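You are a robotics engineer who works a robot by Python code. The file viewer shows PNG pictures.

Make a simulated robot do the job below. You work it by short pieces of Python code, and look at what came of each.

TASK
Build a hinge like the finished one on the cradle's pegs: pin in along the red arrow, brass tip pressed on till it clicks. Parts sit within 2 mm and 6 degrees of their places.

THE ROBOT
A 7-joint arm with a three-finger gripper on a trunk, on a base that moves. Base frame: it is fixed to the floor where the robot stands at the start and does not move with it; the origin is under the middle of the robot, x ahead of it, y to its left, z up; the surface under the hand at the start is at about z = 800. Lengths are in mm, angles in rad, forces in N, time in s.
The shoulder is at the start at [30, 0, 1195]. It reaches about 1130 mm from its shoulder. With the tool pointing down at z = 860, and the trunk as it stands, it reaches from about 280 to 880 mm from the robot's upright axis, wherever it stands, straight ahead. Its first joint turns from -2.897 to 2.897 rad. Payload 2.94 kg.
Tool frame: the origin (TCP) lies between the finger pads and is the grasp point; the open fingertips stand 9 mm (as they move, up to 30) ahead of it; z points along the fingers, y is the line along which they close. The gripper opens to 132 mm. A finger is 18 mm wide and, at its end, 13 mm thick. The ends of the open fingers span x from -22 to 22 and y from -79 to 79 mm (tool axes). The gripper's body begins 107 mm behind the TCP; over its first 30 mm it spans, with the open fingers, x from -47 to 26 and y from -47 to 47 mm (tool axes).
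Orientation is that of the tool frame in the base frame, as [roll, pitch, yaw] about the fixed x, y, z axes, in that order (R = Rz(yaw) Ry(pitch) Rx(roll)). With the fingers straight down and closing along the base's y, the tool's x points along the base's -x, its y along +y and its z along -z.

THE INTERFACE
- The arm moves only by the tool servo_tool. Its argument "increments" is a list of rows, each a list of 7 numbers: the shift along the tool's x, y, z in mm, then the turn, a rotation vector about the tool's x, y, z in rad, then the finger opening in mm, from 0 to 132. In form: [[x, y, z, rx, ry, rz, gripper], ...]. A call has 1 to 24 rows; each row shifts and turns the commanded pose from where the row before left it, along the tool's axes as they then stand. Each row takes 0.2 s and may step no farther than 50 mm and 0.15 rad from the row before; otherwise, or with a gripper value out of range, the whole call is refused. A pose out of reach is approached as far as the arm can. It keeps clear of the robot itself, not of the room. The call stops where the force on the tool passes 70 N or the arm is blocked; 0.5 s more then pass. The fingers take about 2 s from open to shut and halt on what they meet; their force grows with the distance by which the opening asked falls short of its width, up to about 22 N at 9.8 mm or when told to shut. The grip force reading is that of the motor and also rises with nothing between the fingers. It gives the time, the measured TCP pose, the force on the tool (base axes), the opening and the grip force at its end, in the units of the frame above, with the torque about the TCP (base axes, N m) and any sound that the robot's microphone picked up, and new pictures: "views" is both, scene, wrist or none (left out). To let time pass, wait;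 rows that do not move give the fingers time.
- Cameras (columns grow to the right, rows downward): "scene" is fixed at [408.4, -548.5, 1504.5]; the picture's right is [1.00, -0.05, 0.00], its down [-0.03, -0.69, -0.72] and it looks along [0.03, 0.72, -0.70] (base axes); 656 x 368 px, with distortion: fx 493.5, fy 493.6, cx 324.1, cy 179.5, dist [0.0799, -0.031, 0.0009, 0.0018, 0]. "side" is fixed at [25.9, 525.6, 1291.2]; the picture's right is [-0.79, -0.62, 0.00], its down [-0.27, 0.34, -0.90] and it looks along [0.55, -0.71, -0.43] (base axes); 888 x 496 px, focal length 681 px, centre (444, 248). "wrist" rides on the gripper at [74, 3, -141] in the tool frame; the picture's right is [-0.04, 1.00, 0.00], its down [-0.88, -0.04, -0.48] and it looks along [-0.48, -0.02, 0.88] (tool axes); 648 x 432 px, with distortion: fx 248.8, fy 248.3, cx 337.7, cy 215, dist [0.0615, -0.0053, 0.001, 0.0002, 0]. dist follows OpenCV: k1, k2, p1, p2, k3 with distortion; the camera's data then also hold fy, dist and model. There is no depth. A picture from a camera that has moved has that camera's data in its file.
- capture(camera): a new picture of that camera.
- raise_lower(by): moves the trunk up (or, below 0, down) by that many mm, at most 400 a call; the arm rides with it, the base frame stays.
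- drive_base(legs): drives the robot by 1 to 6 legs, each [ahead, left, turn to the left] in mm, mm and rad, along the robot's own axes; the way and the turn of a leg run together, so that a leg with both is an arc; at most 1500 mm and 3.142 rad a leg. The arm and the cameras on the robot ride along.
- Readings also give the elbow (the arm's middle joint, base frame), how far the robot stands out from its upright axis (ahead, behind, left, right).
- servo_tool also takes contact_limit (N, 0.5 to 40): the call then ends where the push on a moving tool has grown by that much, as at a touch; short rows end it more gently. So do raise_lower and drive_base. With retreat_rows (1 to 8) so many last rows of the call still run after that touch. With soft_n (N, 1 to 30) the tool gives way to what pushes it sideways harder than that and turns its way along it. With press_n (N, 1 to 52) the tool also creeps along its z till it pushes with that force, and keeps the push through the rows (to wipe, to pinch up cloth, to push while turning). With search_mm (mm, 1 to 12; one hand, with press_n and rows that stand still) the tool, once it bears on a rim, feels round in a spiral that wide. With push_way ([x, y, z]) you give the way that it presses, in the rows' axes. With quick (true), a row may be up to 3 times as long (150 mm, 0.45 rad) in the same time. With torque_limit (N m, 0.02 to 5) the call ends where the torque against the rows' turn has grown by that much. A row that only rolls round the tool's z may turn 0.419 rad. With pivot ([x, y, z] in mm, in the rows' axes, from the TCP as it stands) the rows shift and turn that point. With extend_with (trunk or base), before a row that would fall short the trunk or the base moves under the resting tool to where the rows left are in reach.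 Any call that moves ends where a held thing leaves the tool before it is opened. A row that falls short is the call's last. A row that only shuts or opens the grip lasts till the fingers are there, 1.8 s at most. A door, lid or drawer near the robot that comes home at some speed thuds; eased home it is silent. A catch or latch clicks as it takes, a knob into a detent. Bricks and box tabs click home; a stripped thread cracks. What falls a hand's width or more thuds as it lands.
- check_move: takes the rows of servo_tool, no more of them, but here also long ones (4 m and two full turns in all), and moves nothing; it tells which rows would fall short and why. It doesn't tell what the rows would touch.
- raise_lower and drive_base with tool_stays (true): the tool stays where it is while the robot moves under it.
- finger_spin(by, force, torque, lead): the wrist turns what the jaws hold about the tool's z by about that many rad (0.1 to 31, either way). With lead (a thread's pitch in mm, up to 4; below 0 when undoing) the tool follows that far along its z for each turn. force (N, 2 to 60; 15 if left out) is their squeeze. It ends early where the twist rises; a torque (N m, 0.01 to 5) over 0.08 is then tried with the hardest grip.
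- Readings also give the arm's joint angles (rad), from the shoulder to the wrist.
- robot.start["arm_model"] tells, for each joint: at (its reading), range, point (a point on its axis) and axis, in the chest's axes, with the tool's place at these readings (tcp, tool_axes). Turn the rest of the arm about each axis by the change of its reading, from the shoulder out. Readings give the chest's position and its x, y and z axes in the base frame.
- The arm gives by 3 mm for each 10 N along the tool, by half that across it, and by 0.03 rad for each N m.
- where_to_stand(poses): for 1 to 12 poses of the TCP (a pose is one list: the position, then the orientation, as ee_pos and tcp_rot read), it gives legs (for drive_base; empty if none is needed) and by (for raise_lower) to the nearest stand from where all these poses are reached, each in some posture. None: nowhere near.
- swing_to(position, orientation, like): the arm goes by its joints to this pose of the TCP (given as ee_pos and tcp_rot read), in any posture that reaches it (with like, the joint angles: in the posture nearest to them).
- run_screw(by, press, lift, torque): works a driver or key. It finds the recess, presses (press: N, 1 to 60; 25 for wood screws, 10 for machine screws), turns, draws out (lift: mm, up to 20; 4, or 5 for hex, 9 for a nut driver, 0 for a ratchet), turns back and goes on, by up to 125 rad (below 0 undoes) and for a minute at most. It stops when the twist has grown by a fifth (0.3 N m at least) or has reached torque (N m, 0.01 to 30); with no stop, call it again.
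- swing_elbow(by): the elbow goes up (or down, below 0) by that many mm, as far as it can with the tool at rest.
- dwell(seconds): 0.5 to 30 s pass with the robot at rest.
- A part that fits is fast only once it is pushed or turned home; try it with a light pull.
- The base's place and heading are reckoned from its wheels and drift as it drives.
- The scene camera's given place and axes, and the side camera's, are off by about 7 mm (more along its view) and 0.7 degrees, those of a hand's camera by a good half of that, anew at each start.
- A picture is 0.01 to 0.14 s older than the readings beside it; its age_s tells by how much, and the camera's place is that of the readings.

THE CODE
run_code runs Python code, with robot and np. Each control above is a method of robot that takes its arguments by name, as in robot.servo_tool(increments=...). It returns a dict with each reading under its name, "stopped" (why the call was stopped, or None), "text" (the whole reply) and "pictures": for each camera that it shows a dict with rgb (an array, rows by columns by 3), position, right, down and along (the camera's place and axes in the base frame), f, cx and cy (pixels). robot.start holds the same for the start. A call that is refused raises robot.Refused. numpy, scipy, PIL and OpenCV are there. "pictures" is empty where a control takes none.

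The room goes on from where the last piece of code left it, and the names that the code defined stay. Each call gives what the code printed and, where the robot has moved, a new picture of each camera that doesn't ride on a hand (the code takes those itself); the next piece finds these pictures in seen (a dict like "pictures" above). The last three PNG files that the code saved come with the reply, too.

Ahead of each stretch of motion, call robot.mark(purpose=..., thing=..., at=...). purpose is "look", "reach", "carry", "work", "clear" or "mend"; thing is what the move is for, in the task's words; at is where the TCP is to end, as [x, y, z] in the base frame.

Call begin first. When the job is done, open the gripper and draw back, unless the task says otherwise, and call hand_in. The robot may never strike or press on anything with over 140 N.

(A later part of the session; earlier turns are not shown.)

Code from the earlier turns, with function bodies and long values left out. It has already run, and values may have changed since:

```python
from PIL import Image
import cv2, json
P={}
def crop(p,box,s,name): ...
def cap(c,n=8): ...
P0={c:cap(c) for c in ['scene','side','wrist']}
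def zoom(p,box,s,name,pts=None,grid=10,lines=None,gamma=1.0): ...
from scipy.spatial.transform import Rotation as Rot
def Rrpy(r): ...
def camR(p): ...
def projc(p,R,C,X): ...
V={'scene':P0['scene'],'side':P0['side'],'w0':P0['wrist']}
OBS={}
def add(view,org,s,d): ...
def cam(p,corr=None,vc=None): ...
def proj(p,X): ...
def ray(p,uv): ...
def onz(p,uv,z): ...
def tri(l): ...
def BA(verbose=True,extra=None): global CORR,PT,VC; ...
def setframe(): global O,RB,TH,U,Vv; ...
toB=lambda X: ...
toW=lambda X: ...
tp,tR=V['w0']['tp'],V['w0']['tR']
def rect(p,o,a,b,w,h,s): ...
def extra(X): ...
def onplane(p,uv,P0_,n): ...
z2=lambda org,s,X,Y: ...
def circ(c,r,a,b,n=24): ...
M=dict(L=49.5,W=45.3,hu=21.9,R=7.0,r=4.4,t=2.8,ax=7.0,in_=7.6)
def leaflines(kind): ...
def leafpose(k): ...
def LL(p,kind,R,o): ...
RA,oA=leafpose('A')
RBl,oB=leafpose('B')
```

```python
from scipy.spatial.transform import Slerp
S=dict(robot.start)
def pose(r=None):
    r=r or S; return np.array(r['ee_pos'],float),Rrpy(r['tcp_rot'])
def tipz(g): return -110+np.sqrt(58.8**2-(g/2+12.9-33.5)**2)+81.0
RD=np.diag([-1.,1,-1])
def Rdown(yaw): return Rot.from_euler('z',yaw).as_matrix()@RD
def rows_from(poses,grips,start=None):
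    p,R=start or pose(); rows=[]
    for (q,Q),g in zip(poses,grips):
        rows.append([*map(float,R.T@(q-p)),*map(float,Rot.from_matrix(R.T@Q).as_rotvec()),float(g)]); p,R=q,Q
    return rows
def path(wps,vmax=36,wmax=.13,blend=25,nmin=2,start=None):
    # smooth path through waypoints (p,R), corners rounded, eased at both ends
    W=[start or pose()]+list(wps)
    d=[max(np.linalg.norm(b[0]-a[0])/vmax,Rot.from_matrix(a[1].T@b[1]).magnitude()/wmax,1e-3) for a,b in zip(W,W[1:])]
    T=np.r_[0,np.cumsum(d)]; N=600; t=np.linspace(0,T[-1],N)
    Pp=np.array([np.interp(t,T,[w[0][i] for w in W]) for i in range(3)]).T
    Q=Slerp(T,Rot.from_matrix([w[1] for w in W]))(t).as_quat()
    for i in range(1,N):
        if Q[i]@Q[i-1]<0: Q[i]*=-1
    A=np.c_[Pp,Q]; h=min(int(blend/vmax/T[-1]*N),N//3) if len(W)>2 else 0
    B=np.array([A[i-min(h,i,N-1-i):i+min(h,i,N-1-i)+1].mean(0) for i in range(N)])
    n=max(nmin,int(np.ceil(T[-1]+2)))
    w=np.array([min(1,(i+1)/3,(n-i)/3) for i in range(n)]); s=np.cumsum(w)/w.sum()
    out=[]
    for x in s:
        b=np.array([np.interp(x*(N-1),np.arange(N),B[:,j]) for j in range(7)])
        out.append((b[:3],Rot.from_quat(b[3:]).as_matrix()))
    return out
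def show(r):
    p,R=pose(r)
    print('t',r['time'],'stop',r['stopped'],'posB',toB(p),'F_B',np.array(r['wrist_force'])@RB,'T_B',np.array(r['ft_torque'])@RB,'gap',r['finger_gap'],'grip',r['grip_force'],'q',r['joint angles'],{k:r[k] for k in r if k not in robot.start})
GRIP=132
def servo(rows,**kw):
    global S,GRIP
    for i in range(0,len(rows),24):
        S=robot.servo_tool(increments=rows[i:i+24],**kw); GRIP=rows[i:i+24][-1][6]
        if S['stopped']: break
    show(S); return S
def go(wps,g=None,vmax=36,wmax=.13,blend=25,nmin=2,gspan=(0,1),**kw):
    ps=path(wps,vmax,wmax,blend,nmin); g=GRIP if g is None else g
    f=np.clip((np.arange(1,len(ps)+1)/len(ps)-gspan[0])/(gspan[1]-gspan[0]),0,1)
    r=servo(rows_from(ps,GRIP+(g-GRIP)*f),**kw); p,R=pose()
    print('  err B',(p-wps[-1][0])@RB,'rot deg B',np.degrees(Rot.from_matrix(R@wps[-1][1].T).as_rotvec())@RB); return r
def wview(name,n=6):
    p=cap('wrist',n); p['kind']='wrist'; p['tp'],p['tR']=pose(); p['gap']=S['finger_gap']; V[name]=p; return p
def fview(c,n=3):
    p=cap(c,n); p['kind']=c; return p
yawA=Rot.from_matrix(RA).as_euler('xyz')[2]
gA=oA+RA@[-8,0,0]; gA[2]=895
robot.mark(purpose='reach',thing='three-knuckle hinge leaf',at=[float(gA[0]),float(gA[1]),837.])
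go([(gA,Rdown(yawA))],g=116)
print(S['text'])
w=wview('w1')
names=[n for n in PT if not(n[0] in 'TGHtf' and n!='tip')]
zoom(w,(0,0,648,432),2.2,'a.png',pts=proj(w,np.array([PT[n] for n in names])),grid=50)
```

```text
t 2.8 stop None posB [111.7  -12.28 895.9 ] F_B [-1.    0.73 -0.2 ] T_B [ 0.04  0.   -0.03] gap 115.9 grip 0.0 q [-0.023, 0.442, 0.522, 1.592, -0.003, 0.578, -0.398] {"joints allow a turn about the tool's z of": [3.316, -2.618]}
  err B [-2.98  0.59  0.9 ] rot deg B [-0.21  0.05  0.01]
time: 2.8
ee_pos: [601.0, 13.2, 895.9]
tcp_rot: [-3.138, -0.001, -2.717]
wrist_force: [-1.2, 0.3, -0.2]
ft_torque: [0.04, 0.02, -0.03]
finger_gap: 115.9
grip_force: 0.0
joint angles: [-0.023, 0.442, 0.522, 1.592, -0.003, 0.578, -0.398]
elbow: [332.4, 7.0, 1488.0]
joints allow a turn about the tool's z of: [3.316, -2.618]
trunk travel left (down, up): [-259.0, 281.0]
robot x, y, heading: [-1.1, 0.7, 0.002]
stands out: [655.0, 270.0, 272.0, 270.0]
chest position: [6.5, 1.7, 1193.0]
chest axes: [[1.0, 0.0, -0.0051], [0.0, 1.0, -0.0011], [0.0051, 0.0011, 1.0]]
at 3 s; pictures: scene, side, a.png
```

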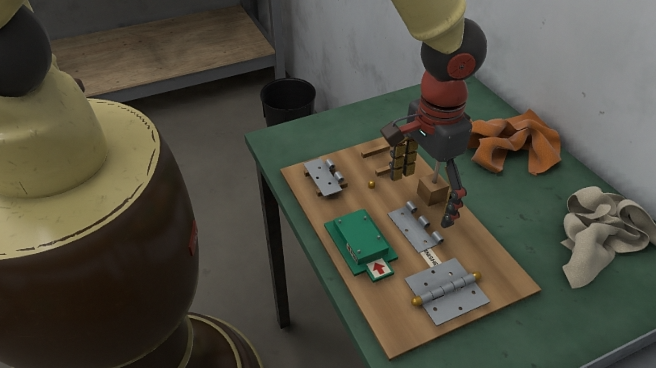

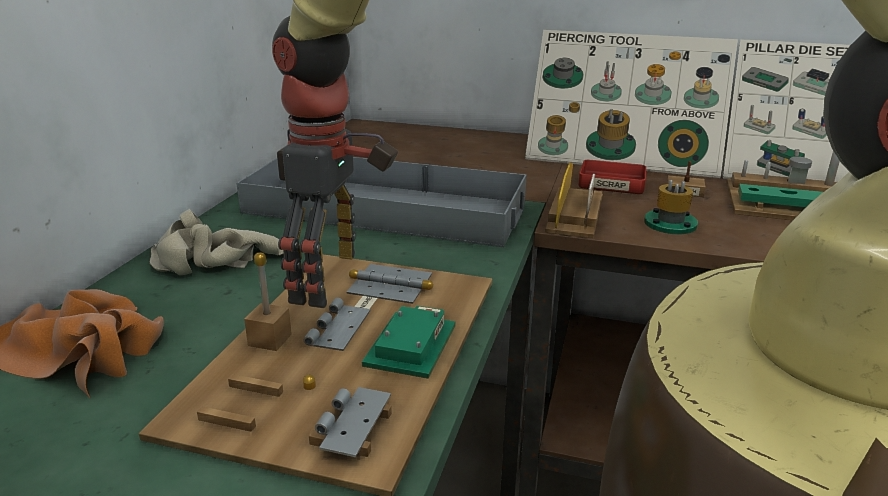

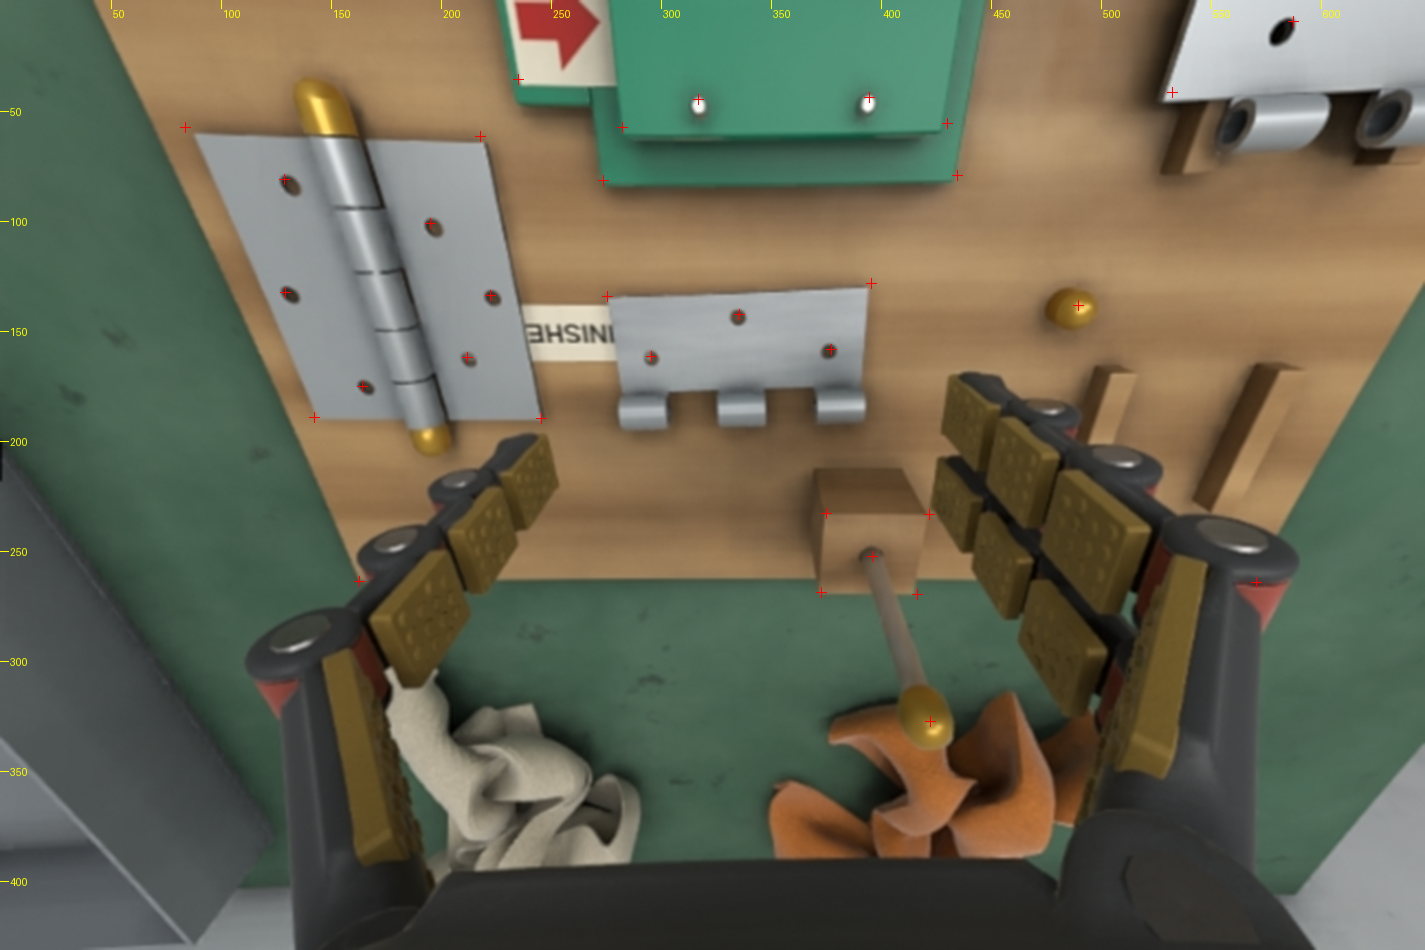

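```python
zoom(w,(75,0,315,215),6,'a.png')
zoom(w,(280,0,545,215),5.5,'b.png')
sd1=fview('side'); sc1=fview('scene')
zoom(sd1,(235,130,405,320),7,'c.png',gamma=.8)
```

```text
at 3 s; pictures: a.png, b.png, c.png
```

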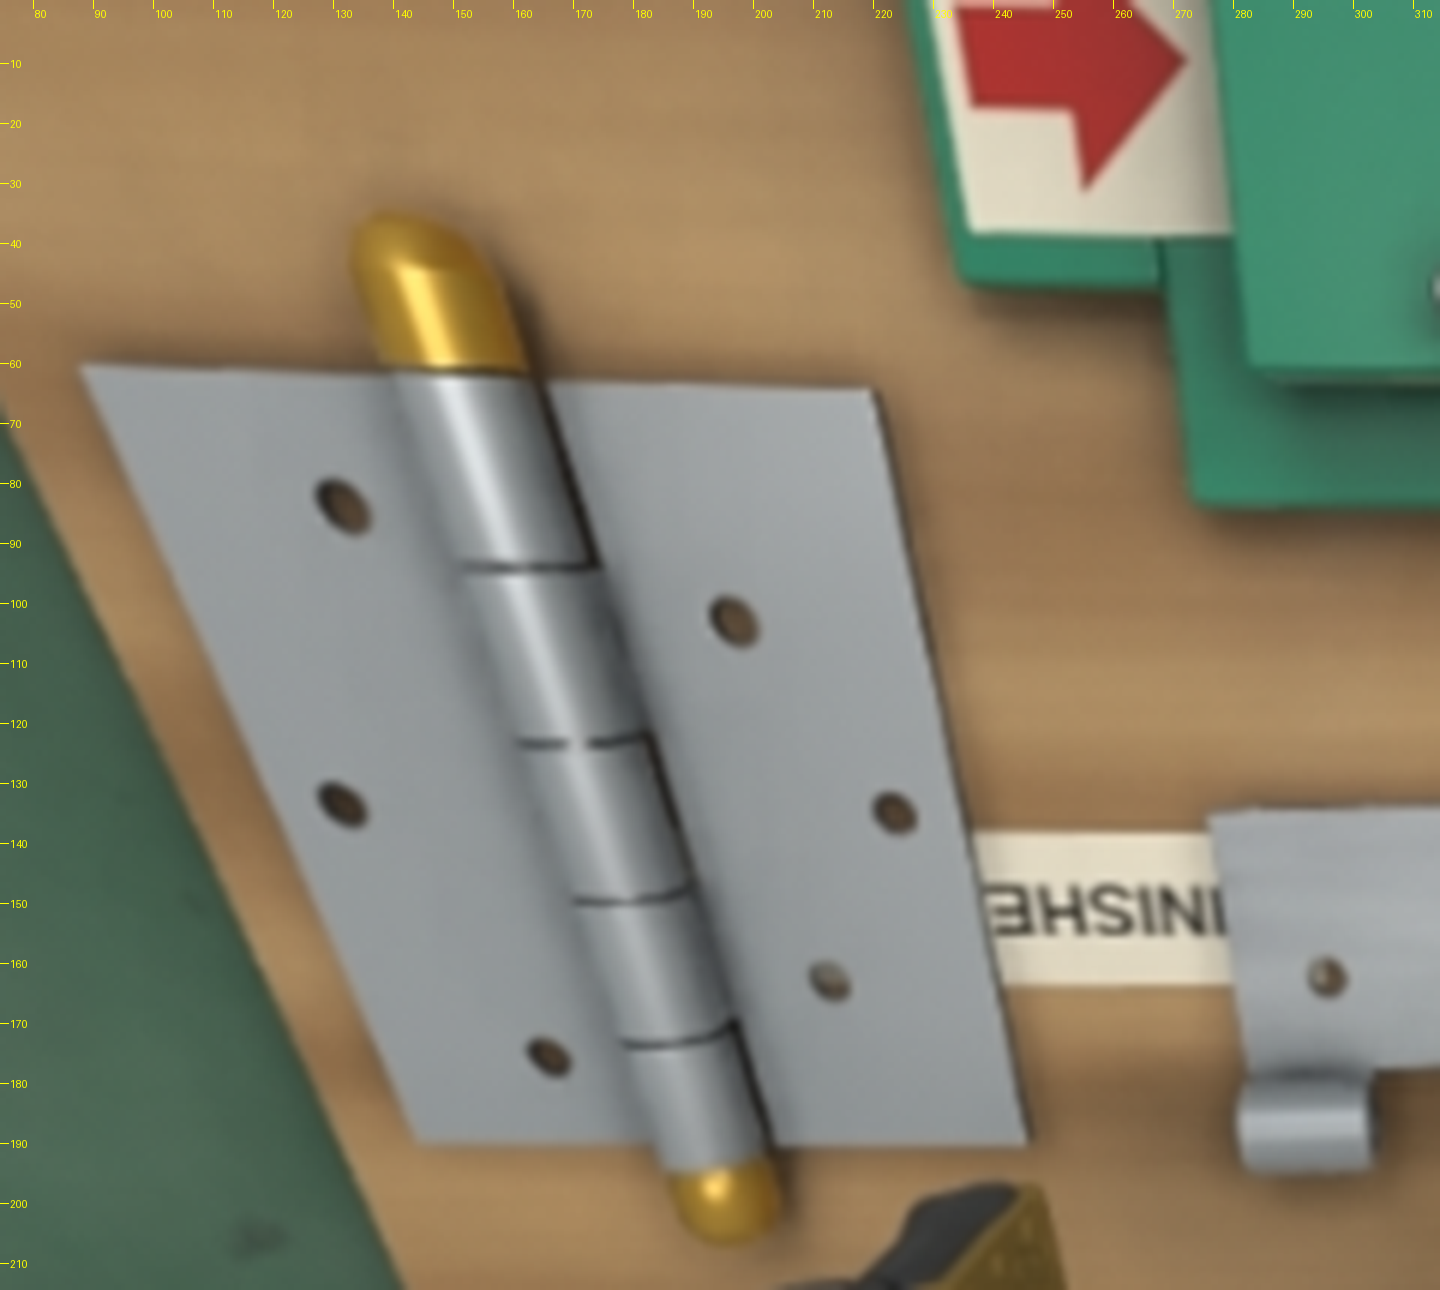

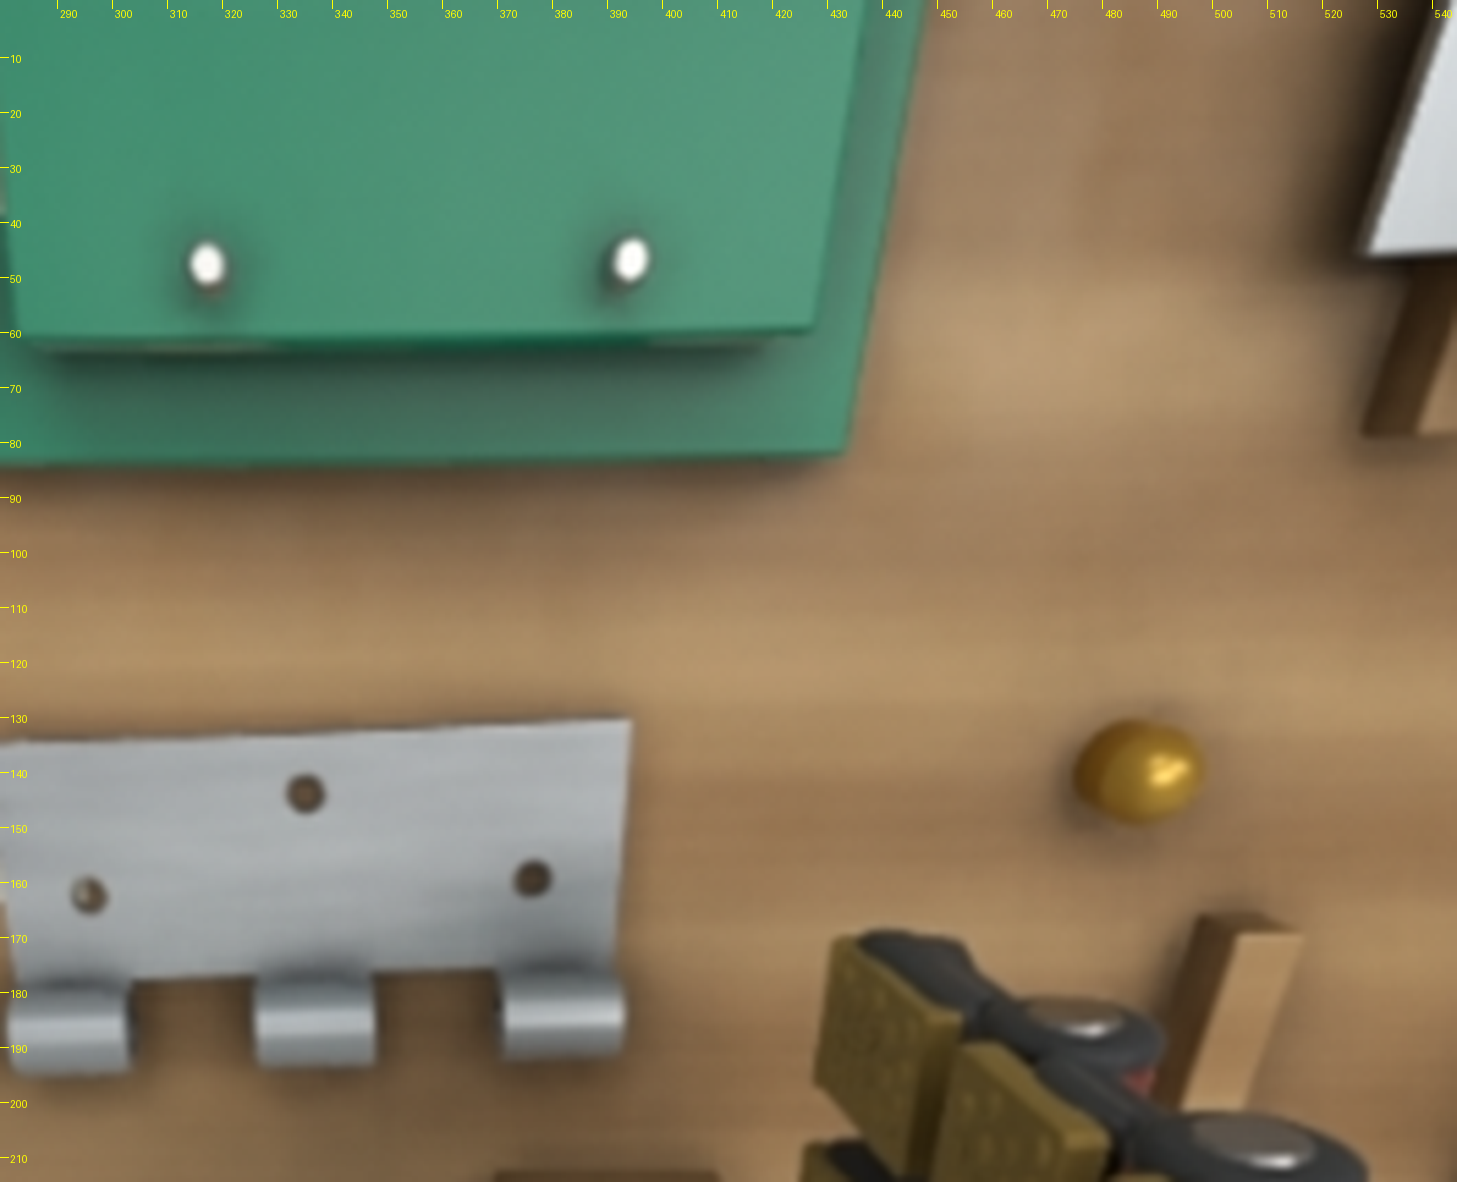

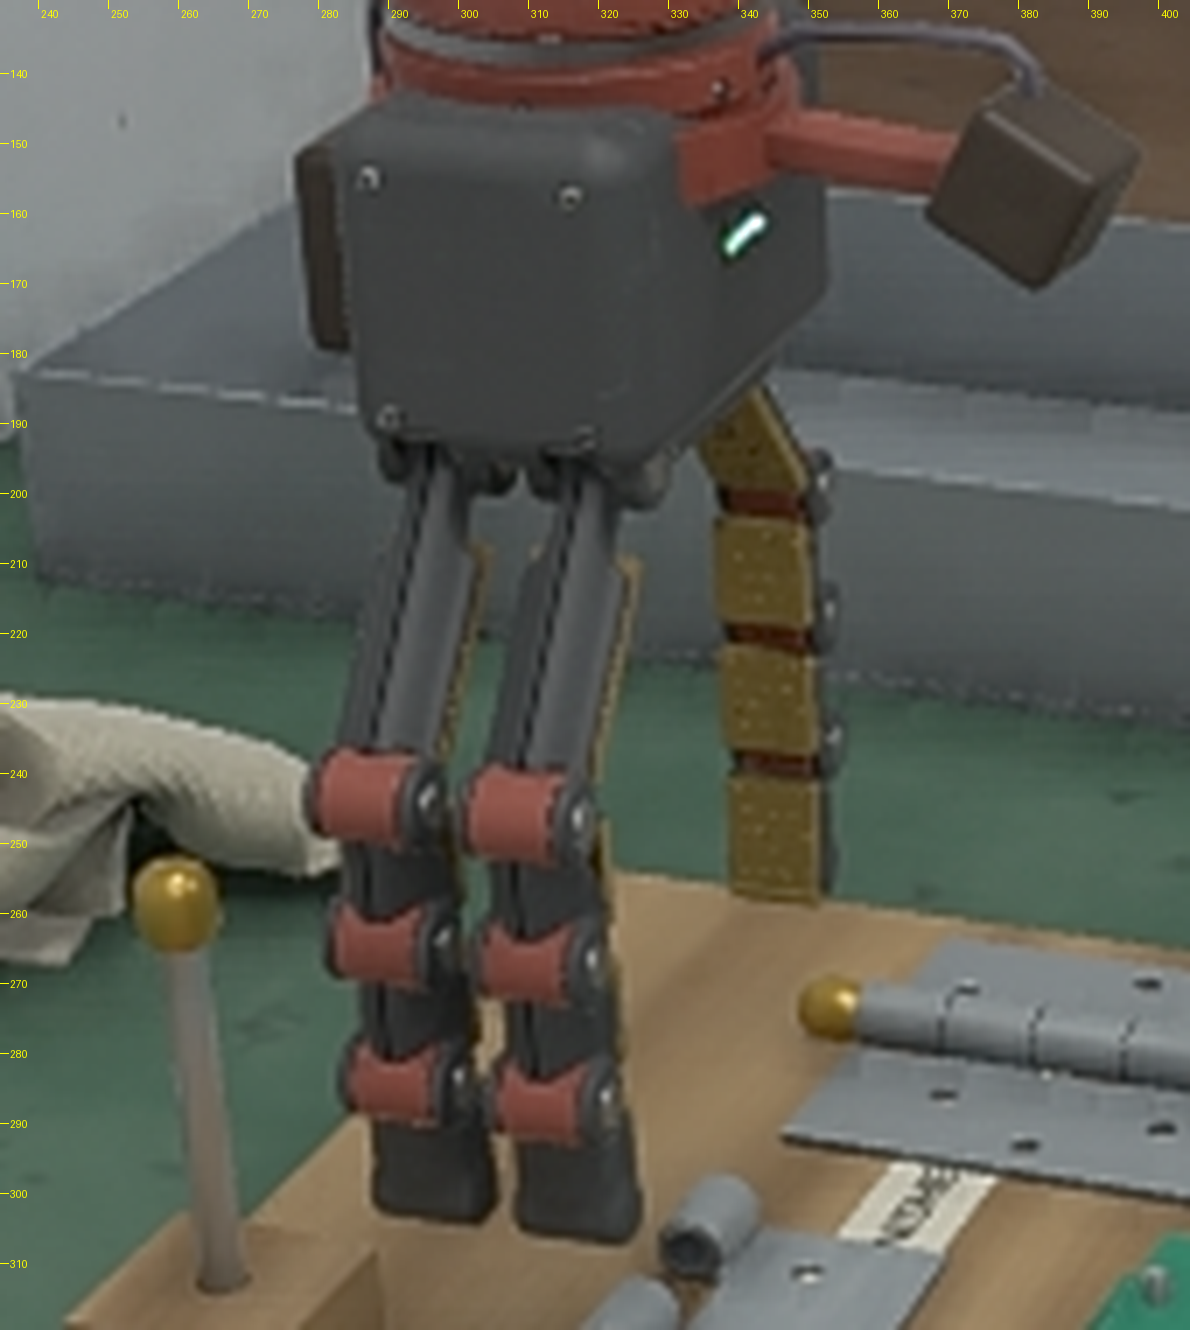

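```python
add('w1',(75,0),6,dict(Fh1=(734,621),Fh2=(894,813),Fh3=(829,981),Fh4=(343,506),Fh5=(342,805),Fh6=(549,1057),Fc1=(871,389),Fc2=(1028,1146),Fc3=(419,1143),Fc4=(78,364),ar2=(971,232),cb4=(1193,505),ct4=(1251,367)))
add('w1',(75,0),6,dict(Ac1=(1207,814)))
add('w1',(280,0),5.5,dict(Ah1=(89,896),Ah2=(305,794),Ah3=(532,879),Ac2=(632,718),ct3=(812,325),cb3=(846,454),Bc4=(1368,254)))
add('w1',(0,0),2.2,dict(Bh1=(1281.5,31),phole=(872,558),k1=(825,513),k2=(926,513)))
def toolview(name,p,tp1,tR1):
    A=V['w0']['tR']@tR1.T; q=dict(p)
    q['position']=A@(p['position']-tp1)+V['w0']['tp']
    for k in ['right','down','along']: q[k]=A@p[k]
    V[name]=q
toolview('side1',sd1,*pose())
add('side',(270,0),6,dict(s1=(271,225),s2=(427,248)))
add('side1',(235,130),7,dict(s1=(388,417),s2=(586,437)))
# thumb pad corners at this pose, seen by side and wrist
add('side',(235,130),7,dict(T1b=(819,906),T2b=(730,895)))
add('w1',(75,0),6,dict(T1b=(1041,1184))); add('w1',(0,0),2.2,dict(T2b=(559,484)))
for k in list(OBS):
    if k[1] in('tip','head'): pass
s=BA(True,extra); setframe()
print(np.degrees(TH),O)
for n in PT:
    print(n,(PT[n]-tp)@tR if (n[0] in 'TGHtfs' and n!='tip') else toB(PT[n]))
print([(PT[n]-w['tp'])@w['tR'] for n in ['T1b','T2b']],tipz(116))
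for k in ['w0','w1']: print((V[k]['position']-V[k]['tp'])@V[k]['tR'],Rot.from_matrix(V[k]['tR'].T@camR(V[k])).as_rotvec()*1000)
```

```text
scene [ 0.78  5.72 -3.12] [-0.83 -0.2   0.11]
side [ 7.66 -3.12 -2.79] [-0.24 -0.05 -0.6 ]
wrist [-0.44 -1.89  5.22] [ 0.27 -0.01 -0.06]
scene rms 0.28 [] 
side rms 0.27 [] 
side1 rms 0.22 [] 
w0 rms 0.25 [] (array([ 0.09, -0.01, -0.17]), array([ 0.1, -0.2, -0.2]))
w1 rms 0.18 [] (array([-0.09, -0.03,  0.14]), array([-0.31,  0.39,  0.27]))
22.24613371952827 [493.34 -17.97   0.  ]
Ac1 [ 79.92 -64.1  812.33]
Ac2 [ 76.17  35.77 812.4 ]
Ah1 [103.2  -49.36 812.46]
Ah2 [ 87.03 -14.01 812.55]
Ah3 [100.7   22.43 812.54]
Bc1 [-15.82 114.94 824.65]
Bc2 [-15.79 214.57 824.63]
Bc3 [ 22.22 214.65 824.88]
Bc4 [ 22.82 114.94 824.71]
Bh1 [  8.11 140.81 824.78]
Bh2 [ -6.85 164.8  824.79]
Bh3 [  8.28 188.78 824.81]
Fc1 [ 30.13 -98.54 812.38]
Fc2 [130.13 -98.38 812.47]
Fc3 [ 129.66 -189.92  812.54]
Fc4 [  30.05 -190.42  812.4 ]
Fh1 [  56.01 -122.44  812.58]
Fh2 [  79.99 -107.57  812.61]
Fh3 [ 103.9  -122.45  812.57]
Fh4 [  43.9  -166.33  812.53]
Fh5 [  79.99 -181.35  812.53]
Fh6 [ 115.95 -166.44  812.6 ]
G1 [21.96 66.16  8.13]
G2 [ 3.95 66.18  8.14]
G3 [ 23.05  65.95 -18.24]
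G4 [  4.99  65.99 -18.46]
H1 [-3.95 66.24  8.07]
T1 [  8.66 -66.21   8.03]
T1b [-122.    -82.14  192.44]
T2 [ -8.78 -66.08   8.03]
T2b [-137.75  -74.9   192.54]
T3 [  9.12 -66.93 -17.26]
T4 [ -8.96 -67.18 -16.93]
ar1 [-15.5  -80.95 818.08]
ar2 [ 15.29 -81.02 818.11]
b1 [ -59.09 -204.14  808.68]
b2 [-59.23 233.92 808.69]
b3 [219.55 234.15 808.79]
b4 [ 218.99 -203.94  808.71]
cb1 [-41.51 -59.65 816.65]
cb2 [-41.94  59.53 816.63]
cb3 [ 41.87  59.75 816.79]
cb4 [ 41.92 -59.74 816.69]
ct1 [-29.01 -47.18 835.16]
ct2 [-28.34  47.29 835.18]
ct3 [ 28.45  47.38 835.04]
ct4 [ 28.56 -47.37 835.17]
f1 [ 23.59  79.44 -72.85]
f2 [ 23.48  78.75 -47.09]
f3 [ 23.51  78.5  -21.55]
head [175.22  39.73 924.92]
k1 [155.32  19.9  848.43]
k2 [155.21  59.13 848.72]
k3 [194.47  59.65 849.67]
k4 [194.63  20.12 849.03]
pA1 [-22.01 -36.55 839.07]
pA2 [-21.93  35.72 838.99]
pB1 [ 22.25 -24.48 838.99]
pB2 [ 22.29  23.72 838.99]
phole [175.32  39.76 849.84]
s1 [ -20.87   41.9  -119.63]
s2 [  13.61   41.98 -119.72]
t1 [ 10.49 -79.19 -72.78]
t2 [ 10.28 -78.59 -47.04]
t3 [  9.82 -78.24 -21.22]
tip [ 84.78 111.62 815.65]
[array([  7.51, -57.99,  14.61]), array([ -9.83, -57.88,  14.75])] 16.372679003999735
[  74.12    3.27 -139.39] [-385.75 -400.81 1576.92]
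[  72.64    3.96 -140.84] [-384.12 -400.49 1577.64]
at 3 s; pictures: none, as the robot has not moved
```

```python
r=robot.capture(camera='wrist'); print(r['text']); print(r.keys()); print({k:v for k,v in r['pictures']['wrist'].items() if k!='rgb'})
print(V['w1']['position'],V['w0']['position'],P['wrist']['position'])
print(robot.start['pictures'].keys()); print(robot.start['text'])
if 'wrist' in robot.start['pictures']: print(robot.start['pictures']['wrist']['position'])
```

```text
taken
dict_keys(['stopped', 'text', 'taken', 'pictures'])
{'position': array([ 533.1,  -12.6, 1036.8]), 'right': array([-0.37,  0.93, -0.  ]), 'down': array([0.82, 0.33, 0.48]), 'along': array([ 0.44,  0.17, -0.88]), 'f': 248.8, 'cx': 337.7, 'cy': 215.0, 'fy': 248.3, 'dist': array([ 0.06, -0.01,  0.  ,  0.  ,  0.  ]), 'model': 'radial', 'age_s': 0.043}
[ 533.1  -12.6 1036.8] [ 422.9   43.4 1213.7] [ 422.9   43.4 1213.7]
dict_keys(['scene', 'wrist', 'side'])
time: 0.0
ee_pos: [496.6, 39.8, 1074.1]
tcp_rot: [-3.139, -0.003, 3.142]
wrist_force: [-0.2, 0.3, -0.7]
ft_torque: [-0.02, 0.03, -0.02]
finger_gap: 132.1
grip_force: 0.1
joint angles: [-0.084, 0.017, 0.431, 1.892, 0.0, 0.798, 0.084]
elbow: [168.8, 10.8, 1602.8]
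trunk travel left (down, up): [-259.0, 281.0]
robot x, y, heading: [-1.1, 0.7, 0.002]
stands out: [552.0, 270.0, 272.0, 270.0]
chest position: [4.8, 2.5, 1193.5]
chest axes: [[1.0, 0.0, -0.0036], [0.0, 1.0, -0.0012], [0.0036, 0.0012, 1.0]]
[ 422.9   43.4 1213.7]
at 3 s; pictures: none, as the robot has not moved
```

```python
AM=robot.start['arm_model']
def fk(q,cp,cax,allj=False):
    R=np.eye(3);t=np.zeros(3);J=[]
    for i in range(7):
        a=np.array(AM['axis'][i]);a/=np.linalg.norm(a);p=np.array(AM['point'][i]);Ri=Rot.from_rotvec(a*(q[i]-AM['at'][i])).as_matrix()
        J.append(R@p+t)
        t=t+R@(p-Ri@p);R=R@Ri
    C=np.array(cax).T
    out=np.array(cp)+C@(R@np.array(AM['tcp'])+t),C@R@np.array(AM['tool_axes']).T
    return (out+(np.array(cp)+np.array(J)@C.T,)) if allj else out
LOG=[(robot.start,V['w0']),(S,V['w1'])]
def cmp():
    for r,p in LOG:
        f,FR=fk(r['joint angles'],r['chest position'],r['chest axes']); e,ER=pose(r)
        print('ee-fk',(e-f)@FR,Rot.from_matrix(FR.T@ER).as_rotvec()*1000,'cam in fk',(p['position']-f)@FR,Rot.from_matrix(FR.T@camR(p)).as_rotvec()*1000,'cam in ee',(p['position']-e)@ER,Rot.from_matrix(ER.T@camR(p)).as_rotvec()*1000)
cmp()
```

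```text
ee-fk [-3.15 -0.29  2.27] [ 2.9   6.47 -0.43] cam in fk [  70.07    3.36 -137.58] [-378.4  -397.97 1576.65] cam in ee [  74.12    3.27 -139.39] [-385.75 -400.81 1576.92]
ee-fk [-1.48 -0.43  3.7 ] [-0.12  5.92 -1.12] cam in fk [  70.33    3.42 -137.57] [-379.62 -395.56 1577.39] cam in ee [  72.64    3.96 -140.84] [-384.12 -400.49 1577.64]
at 3 s; pictures: none, as the robot has not moved
```

```python
CT=np.array([73.9,3.2,-140.8]); RCT=Rot.from_rotvec([-.385,-.4006,1.5773]).as_matrix()
def campose(p):
    R=camR(p)@RCT.T; return np.array(p['position'])-R@CT,R
def eepose(r): return np.array(r['ee_pos'],float),Rrpy(r['tcp_rot'])
def pose(r=None):
    if r is not None: return eepose(r)
    return campose(robot.capture(camera='wrist')['pictures']['wrist'])
def show(r):
    pic=robot.capture(camera='wrist')['pictures']['wrist']; p,R=campose(pic); LOG.append((r,{k:v for k,v in pic.items() if k!='rgb'}))
    print('t',r['time'],'stop',r['stopped'],'posB',toB(p),'F_B',np.array(r['wrist_force'])@RB,'T_B',np.array(r['ft_torque'])@RB,'gap',r['finger_gap'],'grip',r['grip_force'],'q',r['joint angles'],{k:r[k] for k in r if k not in robot.start and 'allow' not in k})
for k in ['w0','w1']: V[k]['tp'],V[k]['tR']=campose(V[k])
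tp,tR=V['w0']['tp'],V['w0']['tR']
toolview('side1',sd1,*pose())
s=BA(True,extra); setframe()
print(np.degrees(TH),O,tp,toB(pose()[0]))
for n in ['Ah1','Ah3','Bh1','Bh3','b1','b3','ct3','ct4','pA1','pA2','pB1','pB2']: print(n,toB(PT[n]))
for n in ['T1','T2','G1','G2','H1']: print(n,(PT[n]-tp)@tR)
print([(PT[n]-w['tp'])@w['tR'] for n in ['T1b','T2b']],tipz(116))
M.update(L=50,W=45.8,hu=22.05,t=3,in_=7.6)
RA,oA=leafpose('A'); RBl,oB=leafpose('B')
print(toB(oA),toB(oB),Rot.from_matrix(RA).as_euler('xyz',degrees=True),Rot.from_matrix(RBl).as_euler('xyz',degrees=True))
```

```text
scene [ 0.59  6.26 -1.65] [-0.84 -0.19  0.12]
side [ 7.28 -1.96 -1.68] [-0.22 -0.03 -0.61]
wrist [-0.24 -2.53  6.19] [ 0.27 -0.03 -0.06]
scene rms 0.28 [] 
side rms 0.27 [] 
side1 rms 0.10 [] 
w0 rms 0.25 [] (array([ 0.1 , -0.02, -0.23]), array([ 0.05, -0.25, -0.2 ]))
w1 rms 0.18 [] (array([-0.11, -0.03,  0.19]), array([-0.31,  0.45,  0.25]))
22.23251257792399 [493.18 -17.87   0.  ] [ 496.47   39.93 1072.73] [112.7  -11.32 895.89]
Ah1 [103.09 -49.33 811.58]
Ah3 [100.6   22.4  811.65]
Bh1 [  8.11 140.67 823.87]
Bh3 [  8.28 188.62 823.91]
b1 [ -59.05 -203.98  807.83]
b3 [219.28 233.93 807.92]
ct3 [ 28.43  47.33 834.13]
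ct4 [ 28.54 -47.33 834.27]
pA1 [-21.99 -36.51 838.18]
pA2 [-21.91  35.7  838.09]
pB1 [ 22.23 -24.46 838.09]
pB2 [ 22.27  23.7  838.09]
T1 [  8.66 -66.2    7.84]
T2 [ -8.78 -66.08   7.84]
G1 [21.9  66.15  7.94]
G2 [ 3.92 66.15  7.95]
H1 [-3.97 66.21  7.88]
[array([  8.86, -58.44,  15.58]), array([ -8.45, -58.33,  15.71])] 16.372679003999735
[123.88 -12.66 808.62] [ 30.25 164.61 820.89] [ 0.    0.   24.31] [ 0.    0.   22.15]
at 3 s; pictures: none, as the robot has not moved
```

```python
yawA=Rot.from_matrix(RA).as_euler('xyz')[2]
gA=oA+RA@[-8,0,0]; gA[2]=832.2
robot.mark(purpose='reach',thing='three-knuckle hinge leaf',at=gA.tolist())
go([(gA,Rdown(yawA))],g=109,vmax=20)
w=wview('w2'); sd=fview('side')
zoom(w,(200,80,480,260),5,'a.png',lines=LL(w,'A',RA,oA))
zoom(sd,(280,260,400,370),8,'b.png')
```

```text
t 4.3 stop None posB [116.93 -13.53 831.71] F_B [0.13 0.05 0.1 ] T_B [-0.02 -0.01  0.  ] gap 109.9 grip 0.0 q [-0.019, 0.555, 0.557, 1.527, 0.01, 0.499, -0.414] {}
  err B [ 1.05 -0.58 -0.49] rot deg B [0.24 0.22 0.01]
at 4 s; pictures: scene, side, a.png, b.png
```

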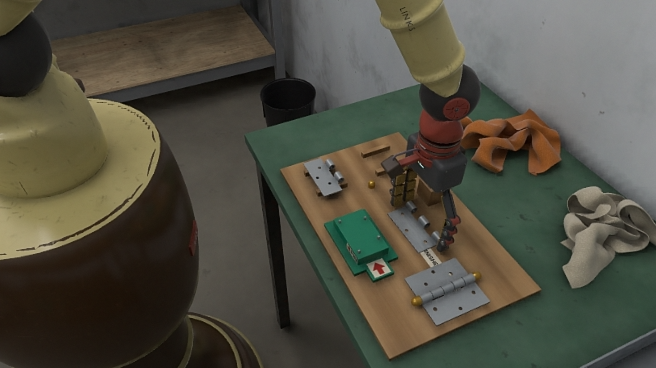

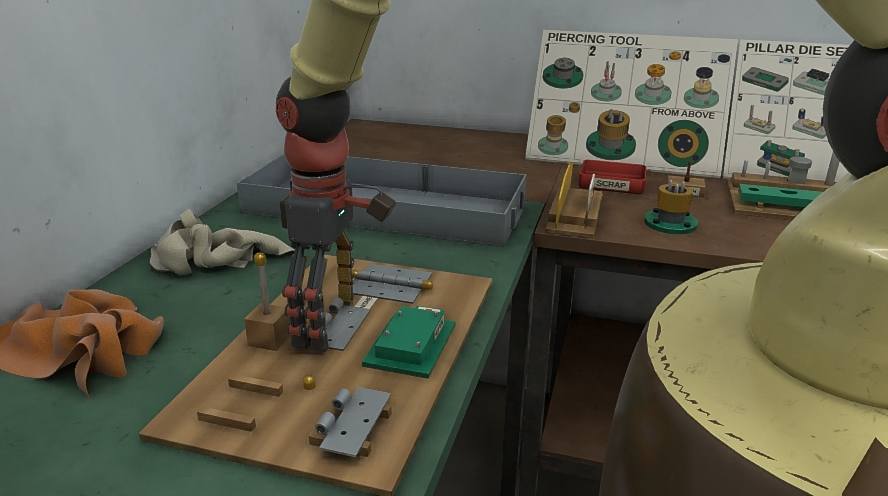

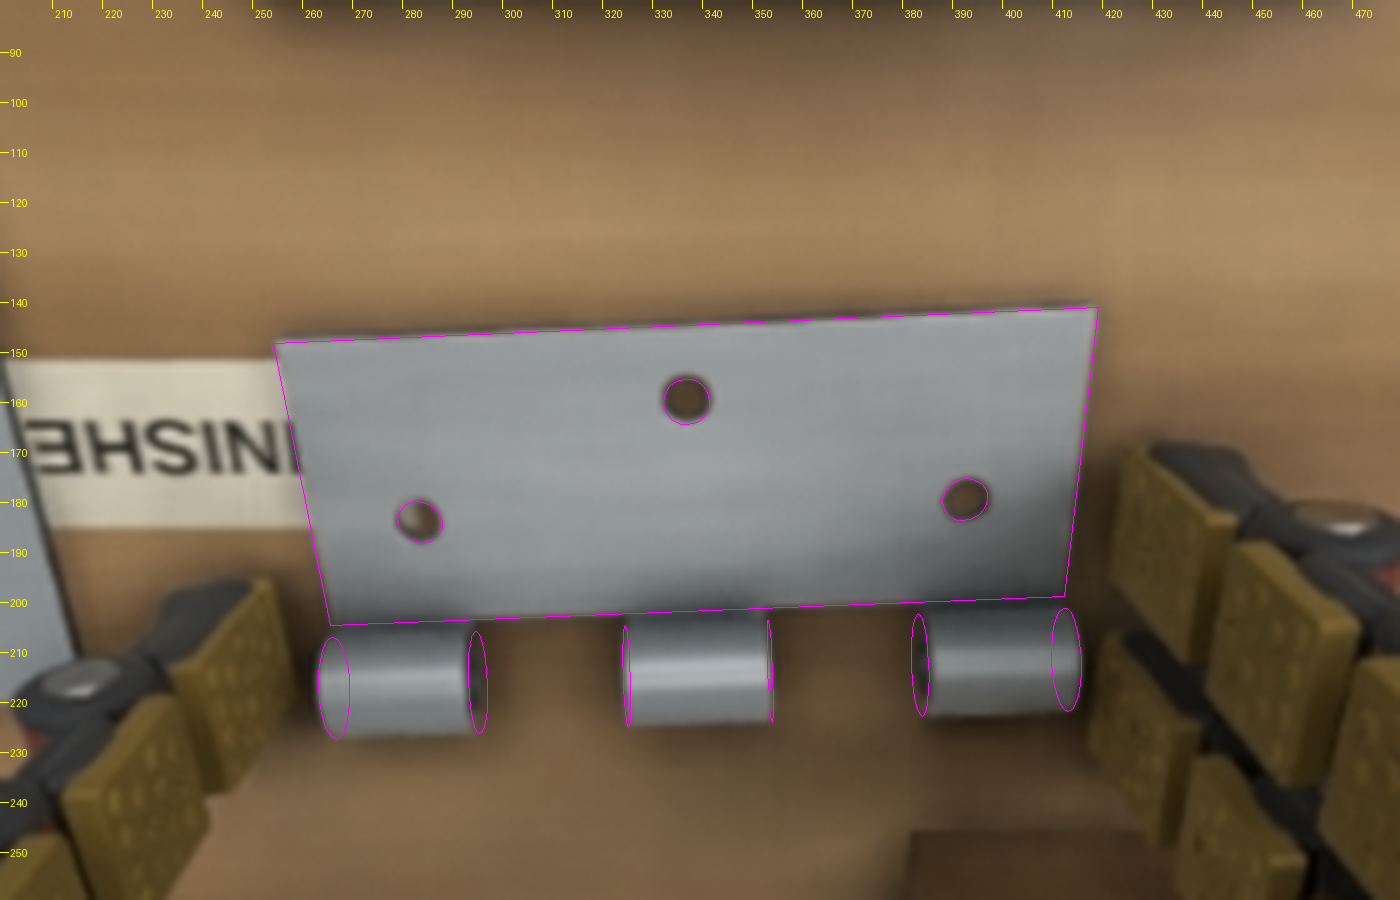

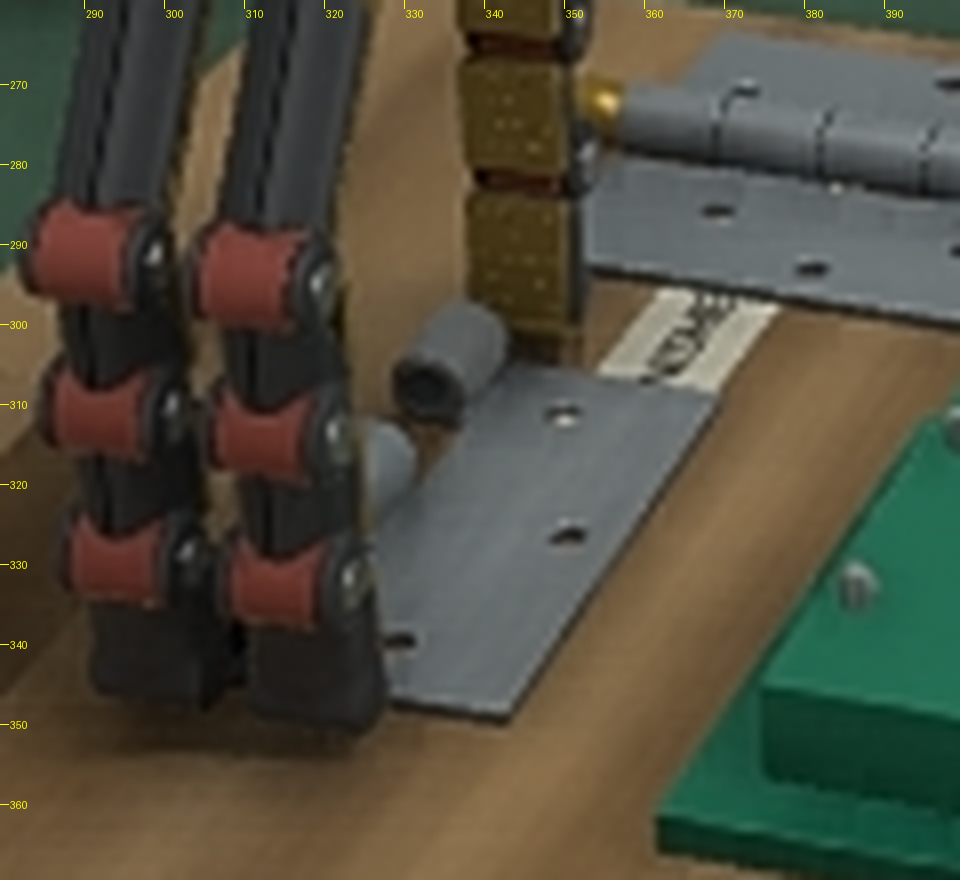

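```python
add('w2',(200,80),5,dict(Ah1=(418.5,519.5),Ah2=(686,399),Ah3=(965,498),Ac1=(273,341),Ac2=(1099,305)))
servo([[0,0,0,0,0,0,88],[0,0,0,0,0,0,88]])
w=wview('w3')
zoom(w,(200,80,480,260),5,'a.png',lines=LL(w,'A',RA,oA))
```

```text
t 5.4 stop None posB [116.88 -12.92 832.19] F_B [ 0.61 -0.9  -0.2 ] T_B [0.09 0.09 0.  ] gap 100.0 grip 22.1 q [-0.021, 0.552, 0.559, 1.531, 0.009, 0.494, -0.412] {'mean force': [-0.04, 0.09, 0.29]}
at 5 s; pictures: scene, side, a.png
```

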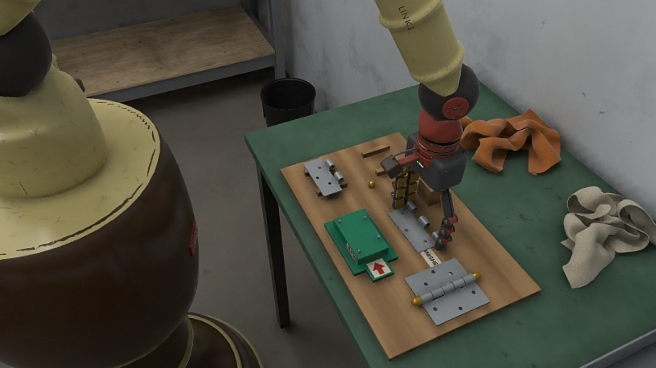

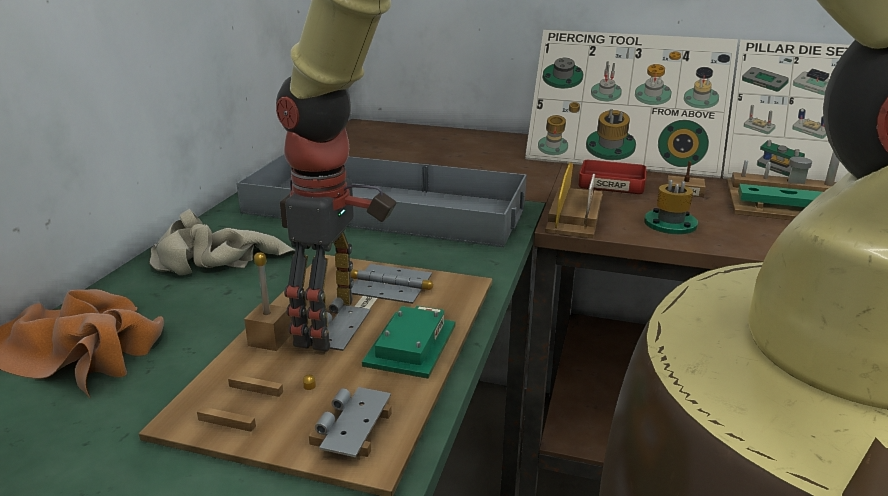

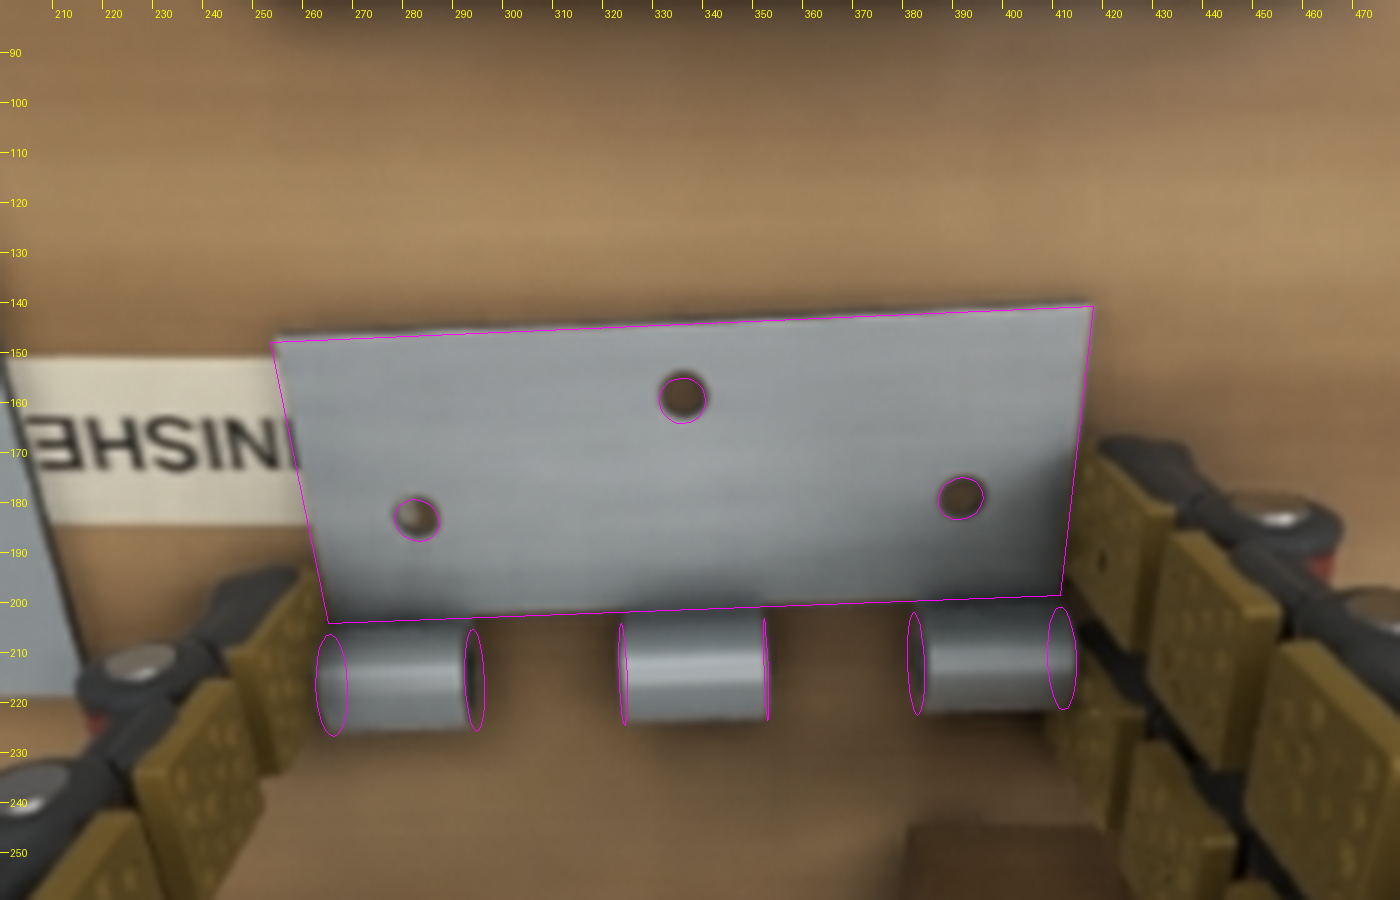

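```python
p,R=pose(); HR=R.T@RA; Ho=R.T@(oA-p)   # leaf in hand
def tool_for(Rl,ol): Rt=Rl@HR.T; return ol-Rt@Ho,Rt
oH=toW([0.1,-0.2,834.2])
tgt=tool_for(RB,oH)
robot.mark(purpose='carry',thing='three-knuckle hinge leaf',at=tgt[0].tolist())
go([(p+[0,0,62],R),(tgt[0]+[0,0,38],tgt[1]),(tgt[0]+[0,0,12],tgt[1])],vmax=24,blend=22)
w=wview('w4'); sd=fview('side'); sc=fview('scene')
p,R=pose()
names=['pB1','pB2','ct1','ct2','ct3','ct4','cb1','cb2','cb3','cb4','ar1','ar2']
zoom(w,(180,100,460,290),5,'a.png',lines=LL(w,'A',R@HR,p+R@Ho),pts=proj(w,np.array([PT[n] for n in names])))
zoom(sd,(355,275,475,385),9,'b.png',lines=LL(sd,'A',R@HR,p+R@Ho))
zoom(w,(0,0,648,432),2.2,'c.png',grid=50)
```

```text
t 8.0 stop None posB [ -6.7   -1.14 867.48] F_B [-0.28 -0.42 -2.7 ] T_B [-0.02  0.02  0.02] gap 99.4 grip 22.4 q [0.052, 0.279, 0.653, 1.838, 0.012, 0.372, -0.457] {}
  err B [ 0.2  -0.93 -2.29] rot deg B [0.23 0.39 0.25]
at 8 s; pictures: scene, side, a.png, b.png, c.png
```

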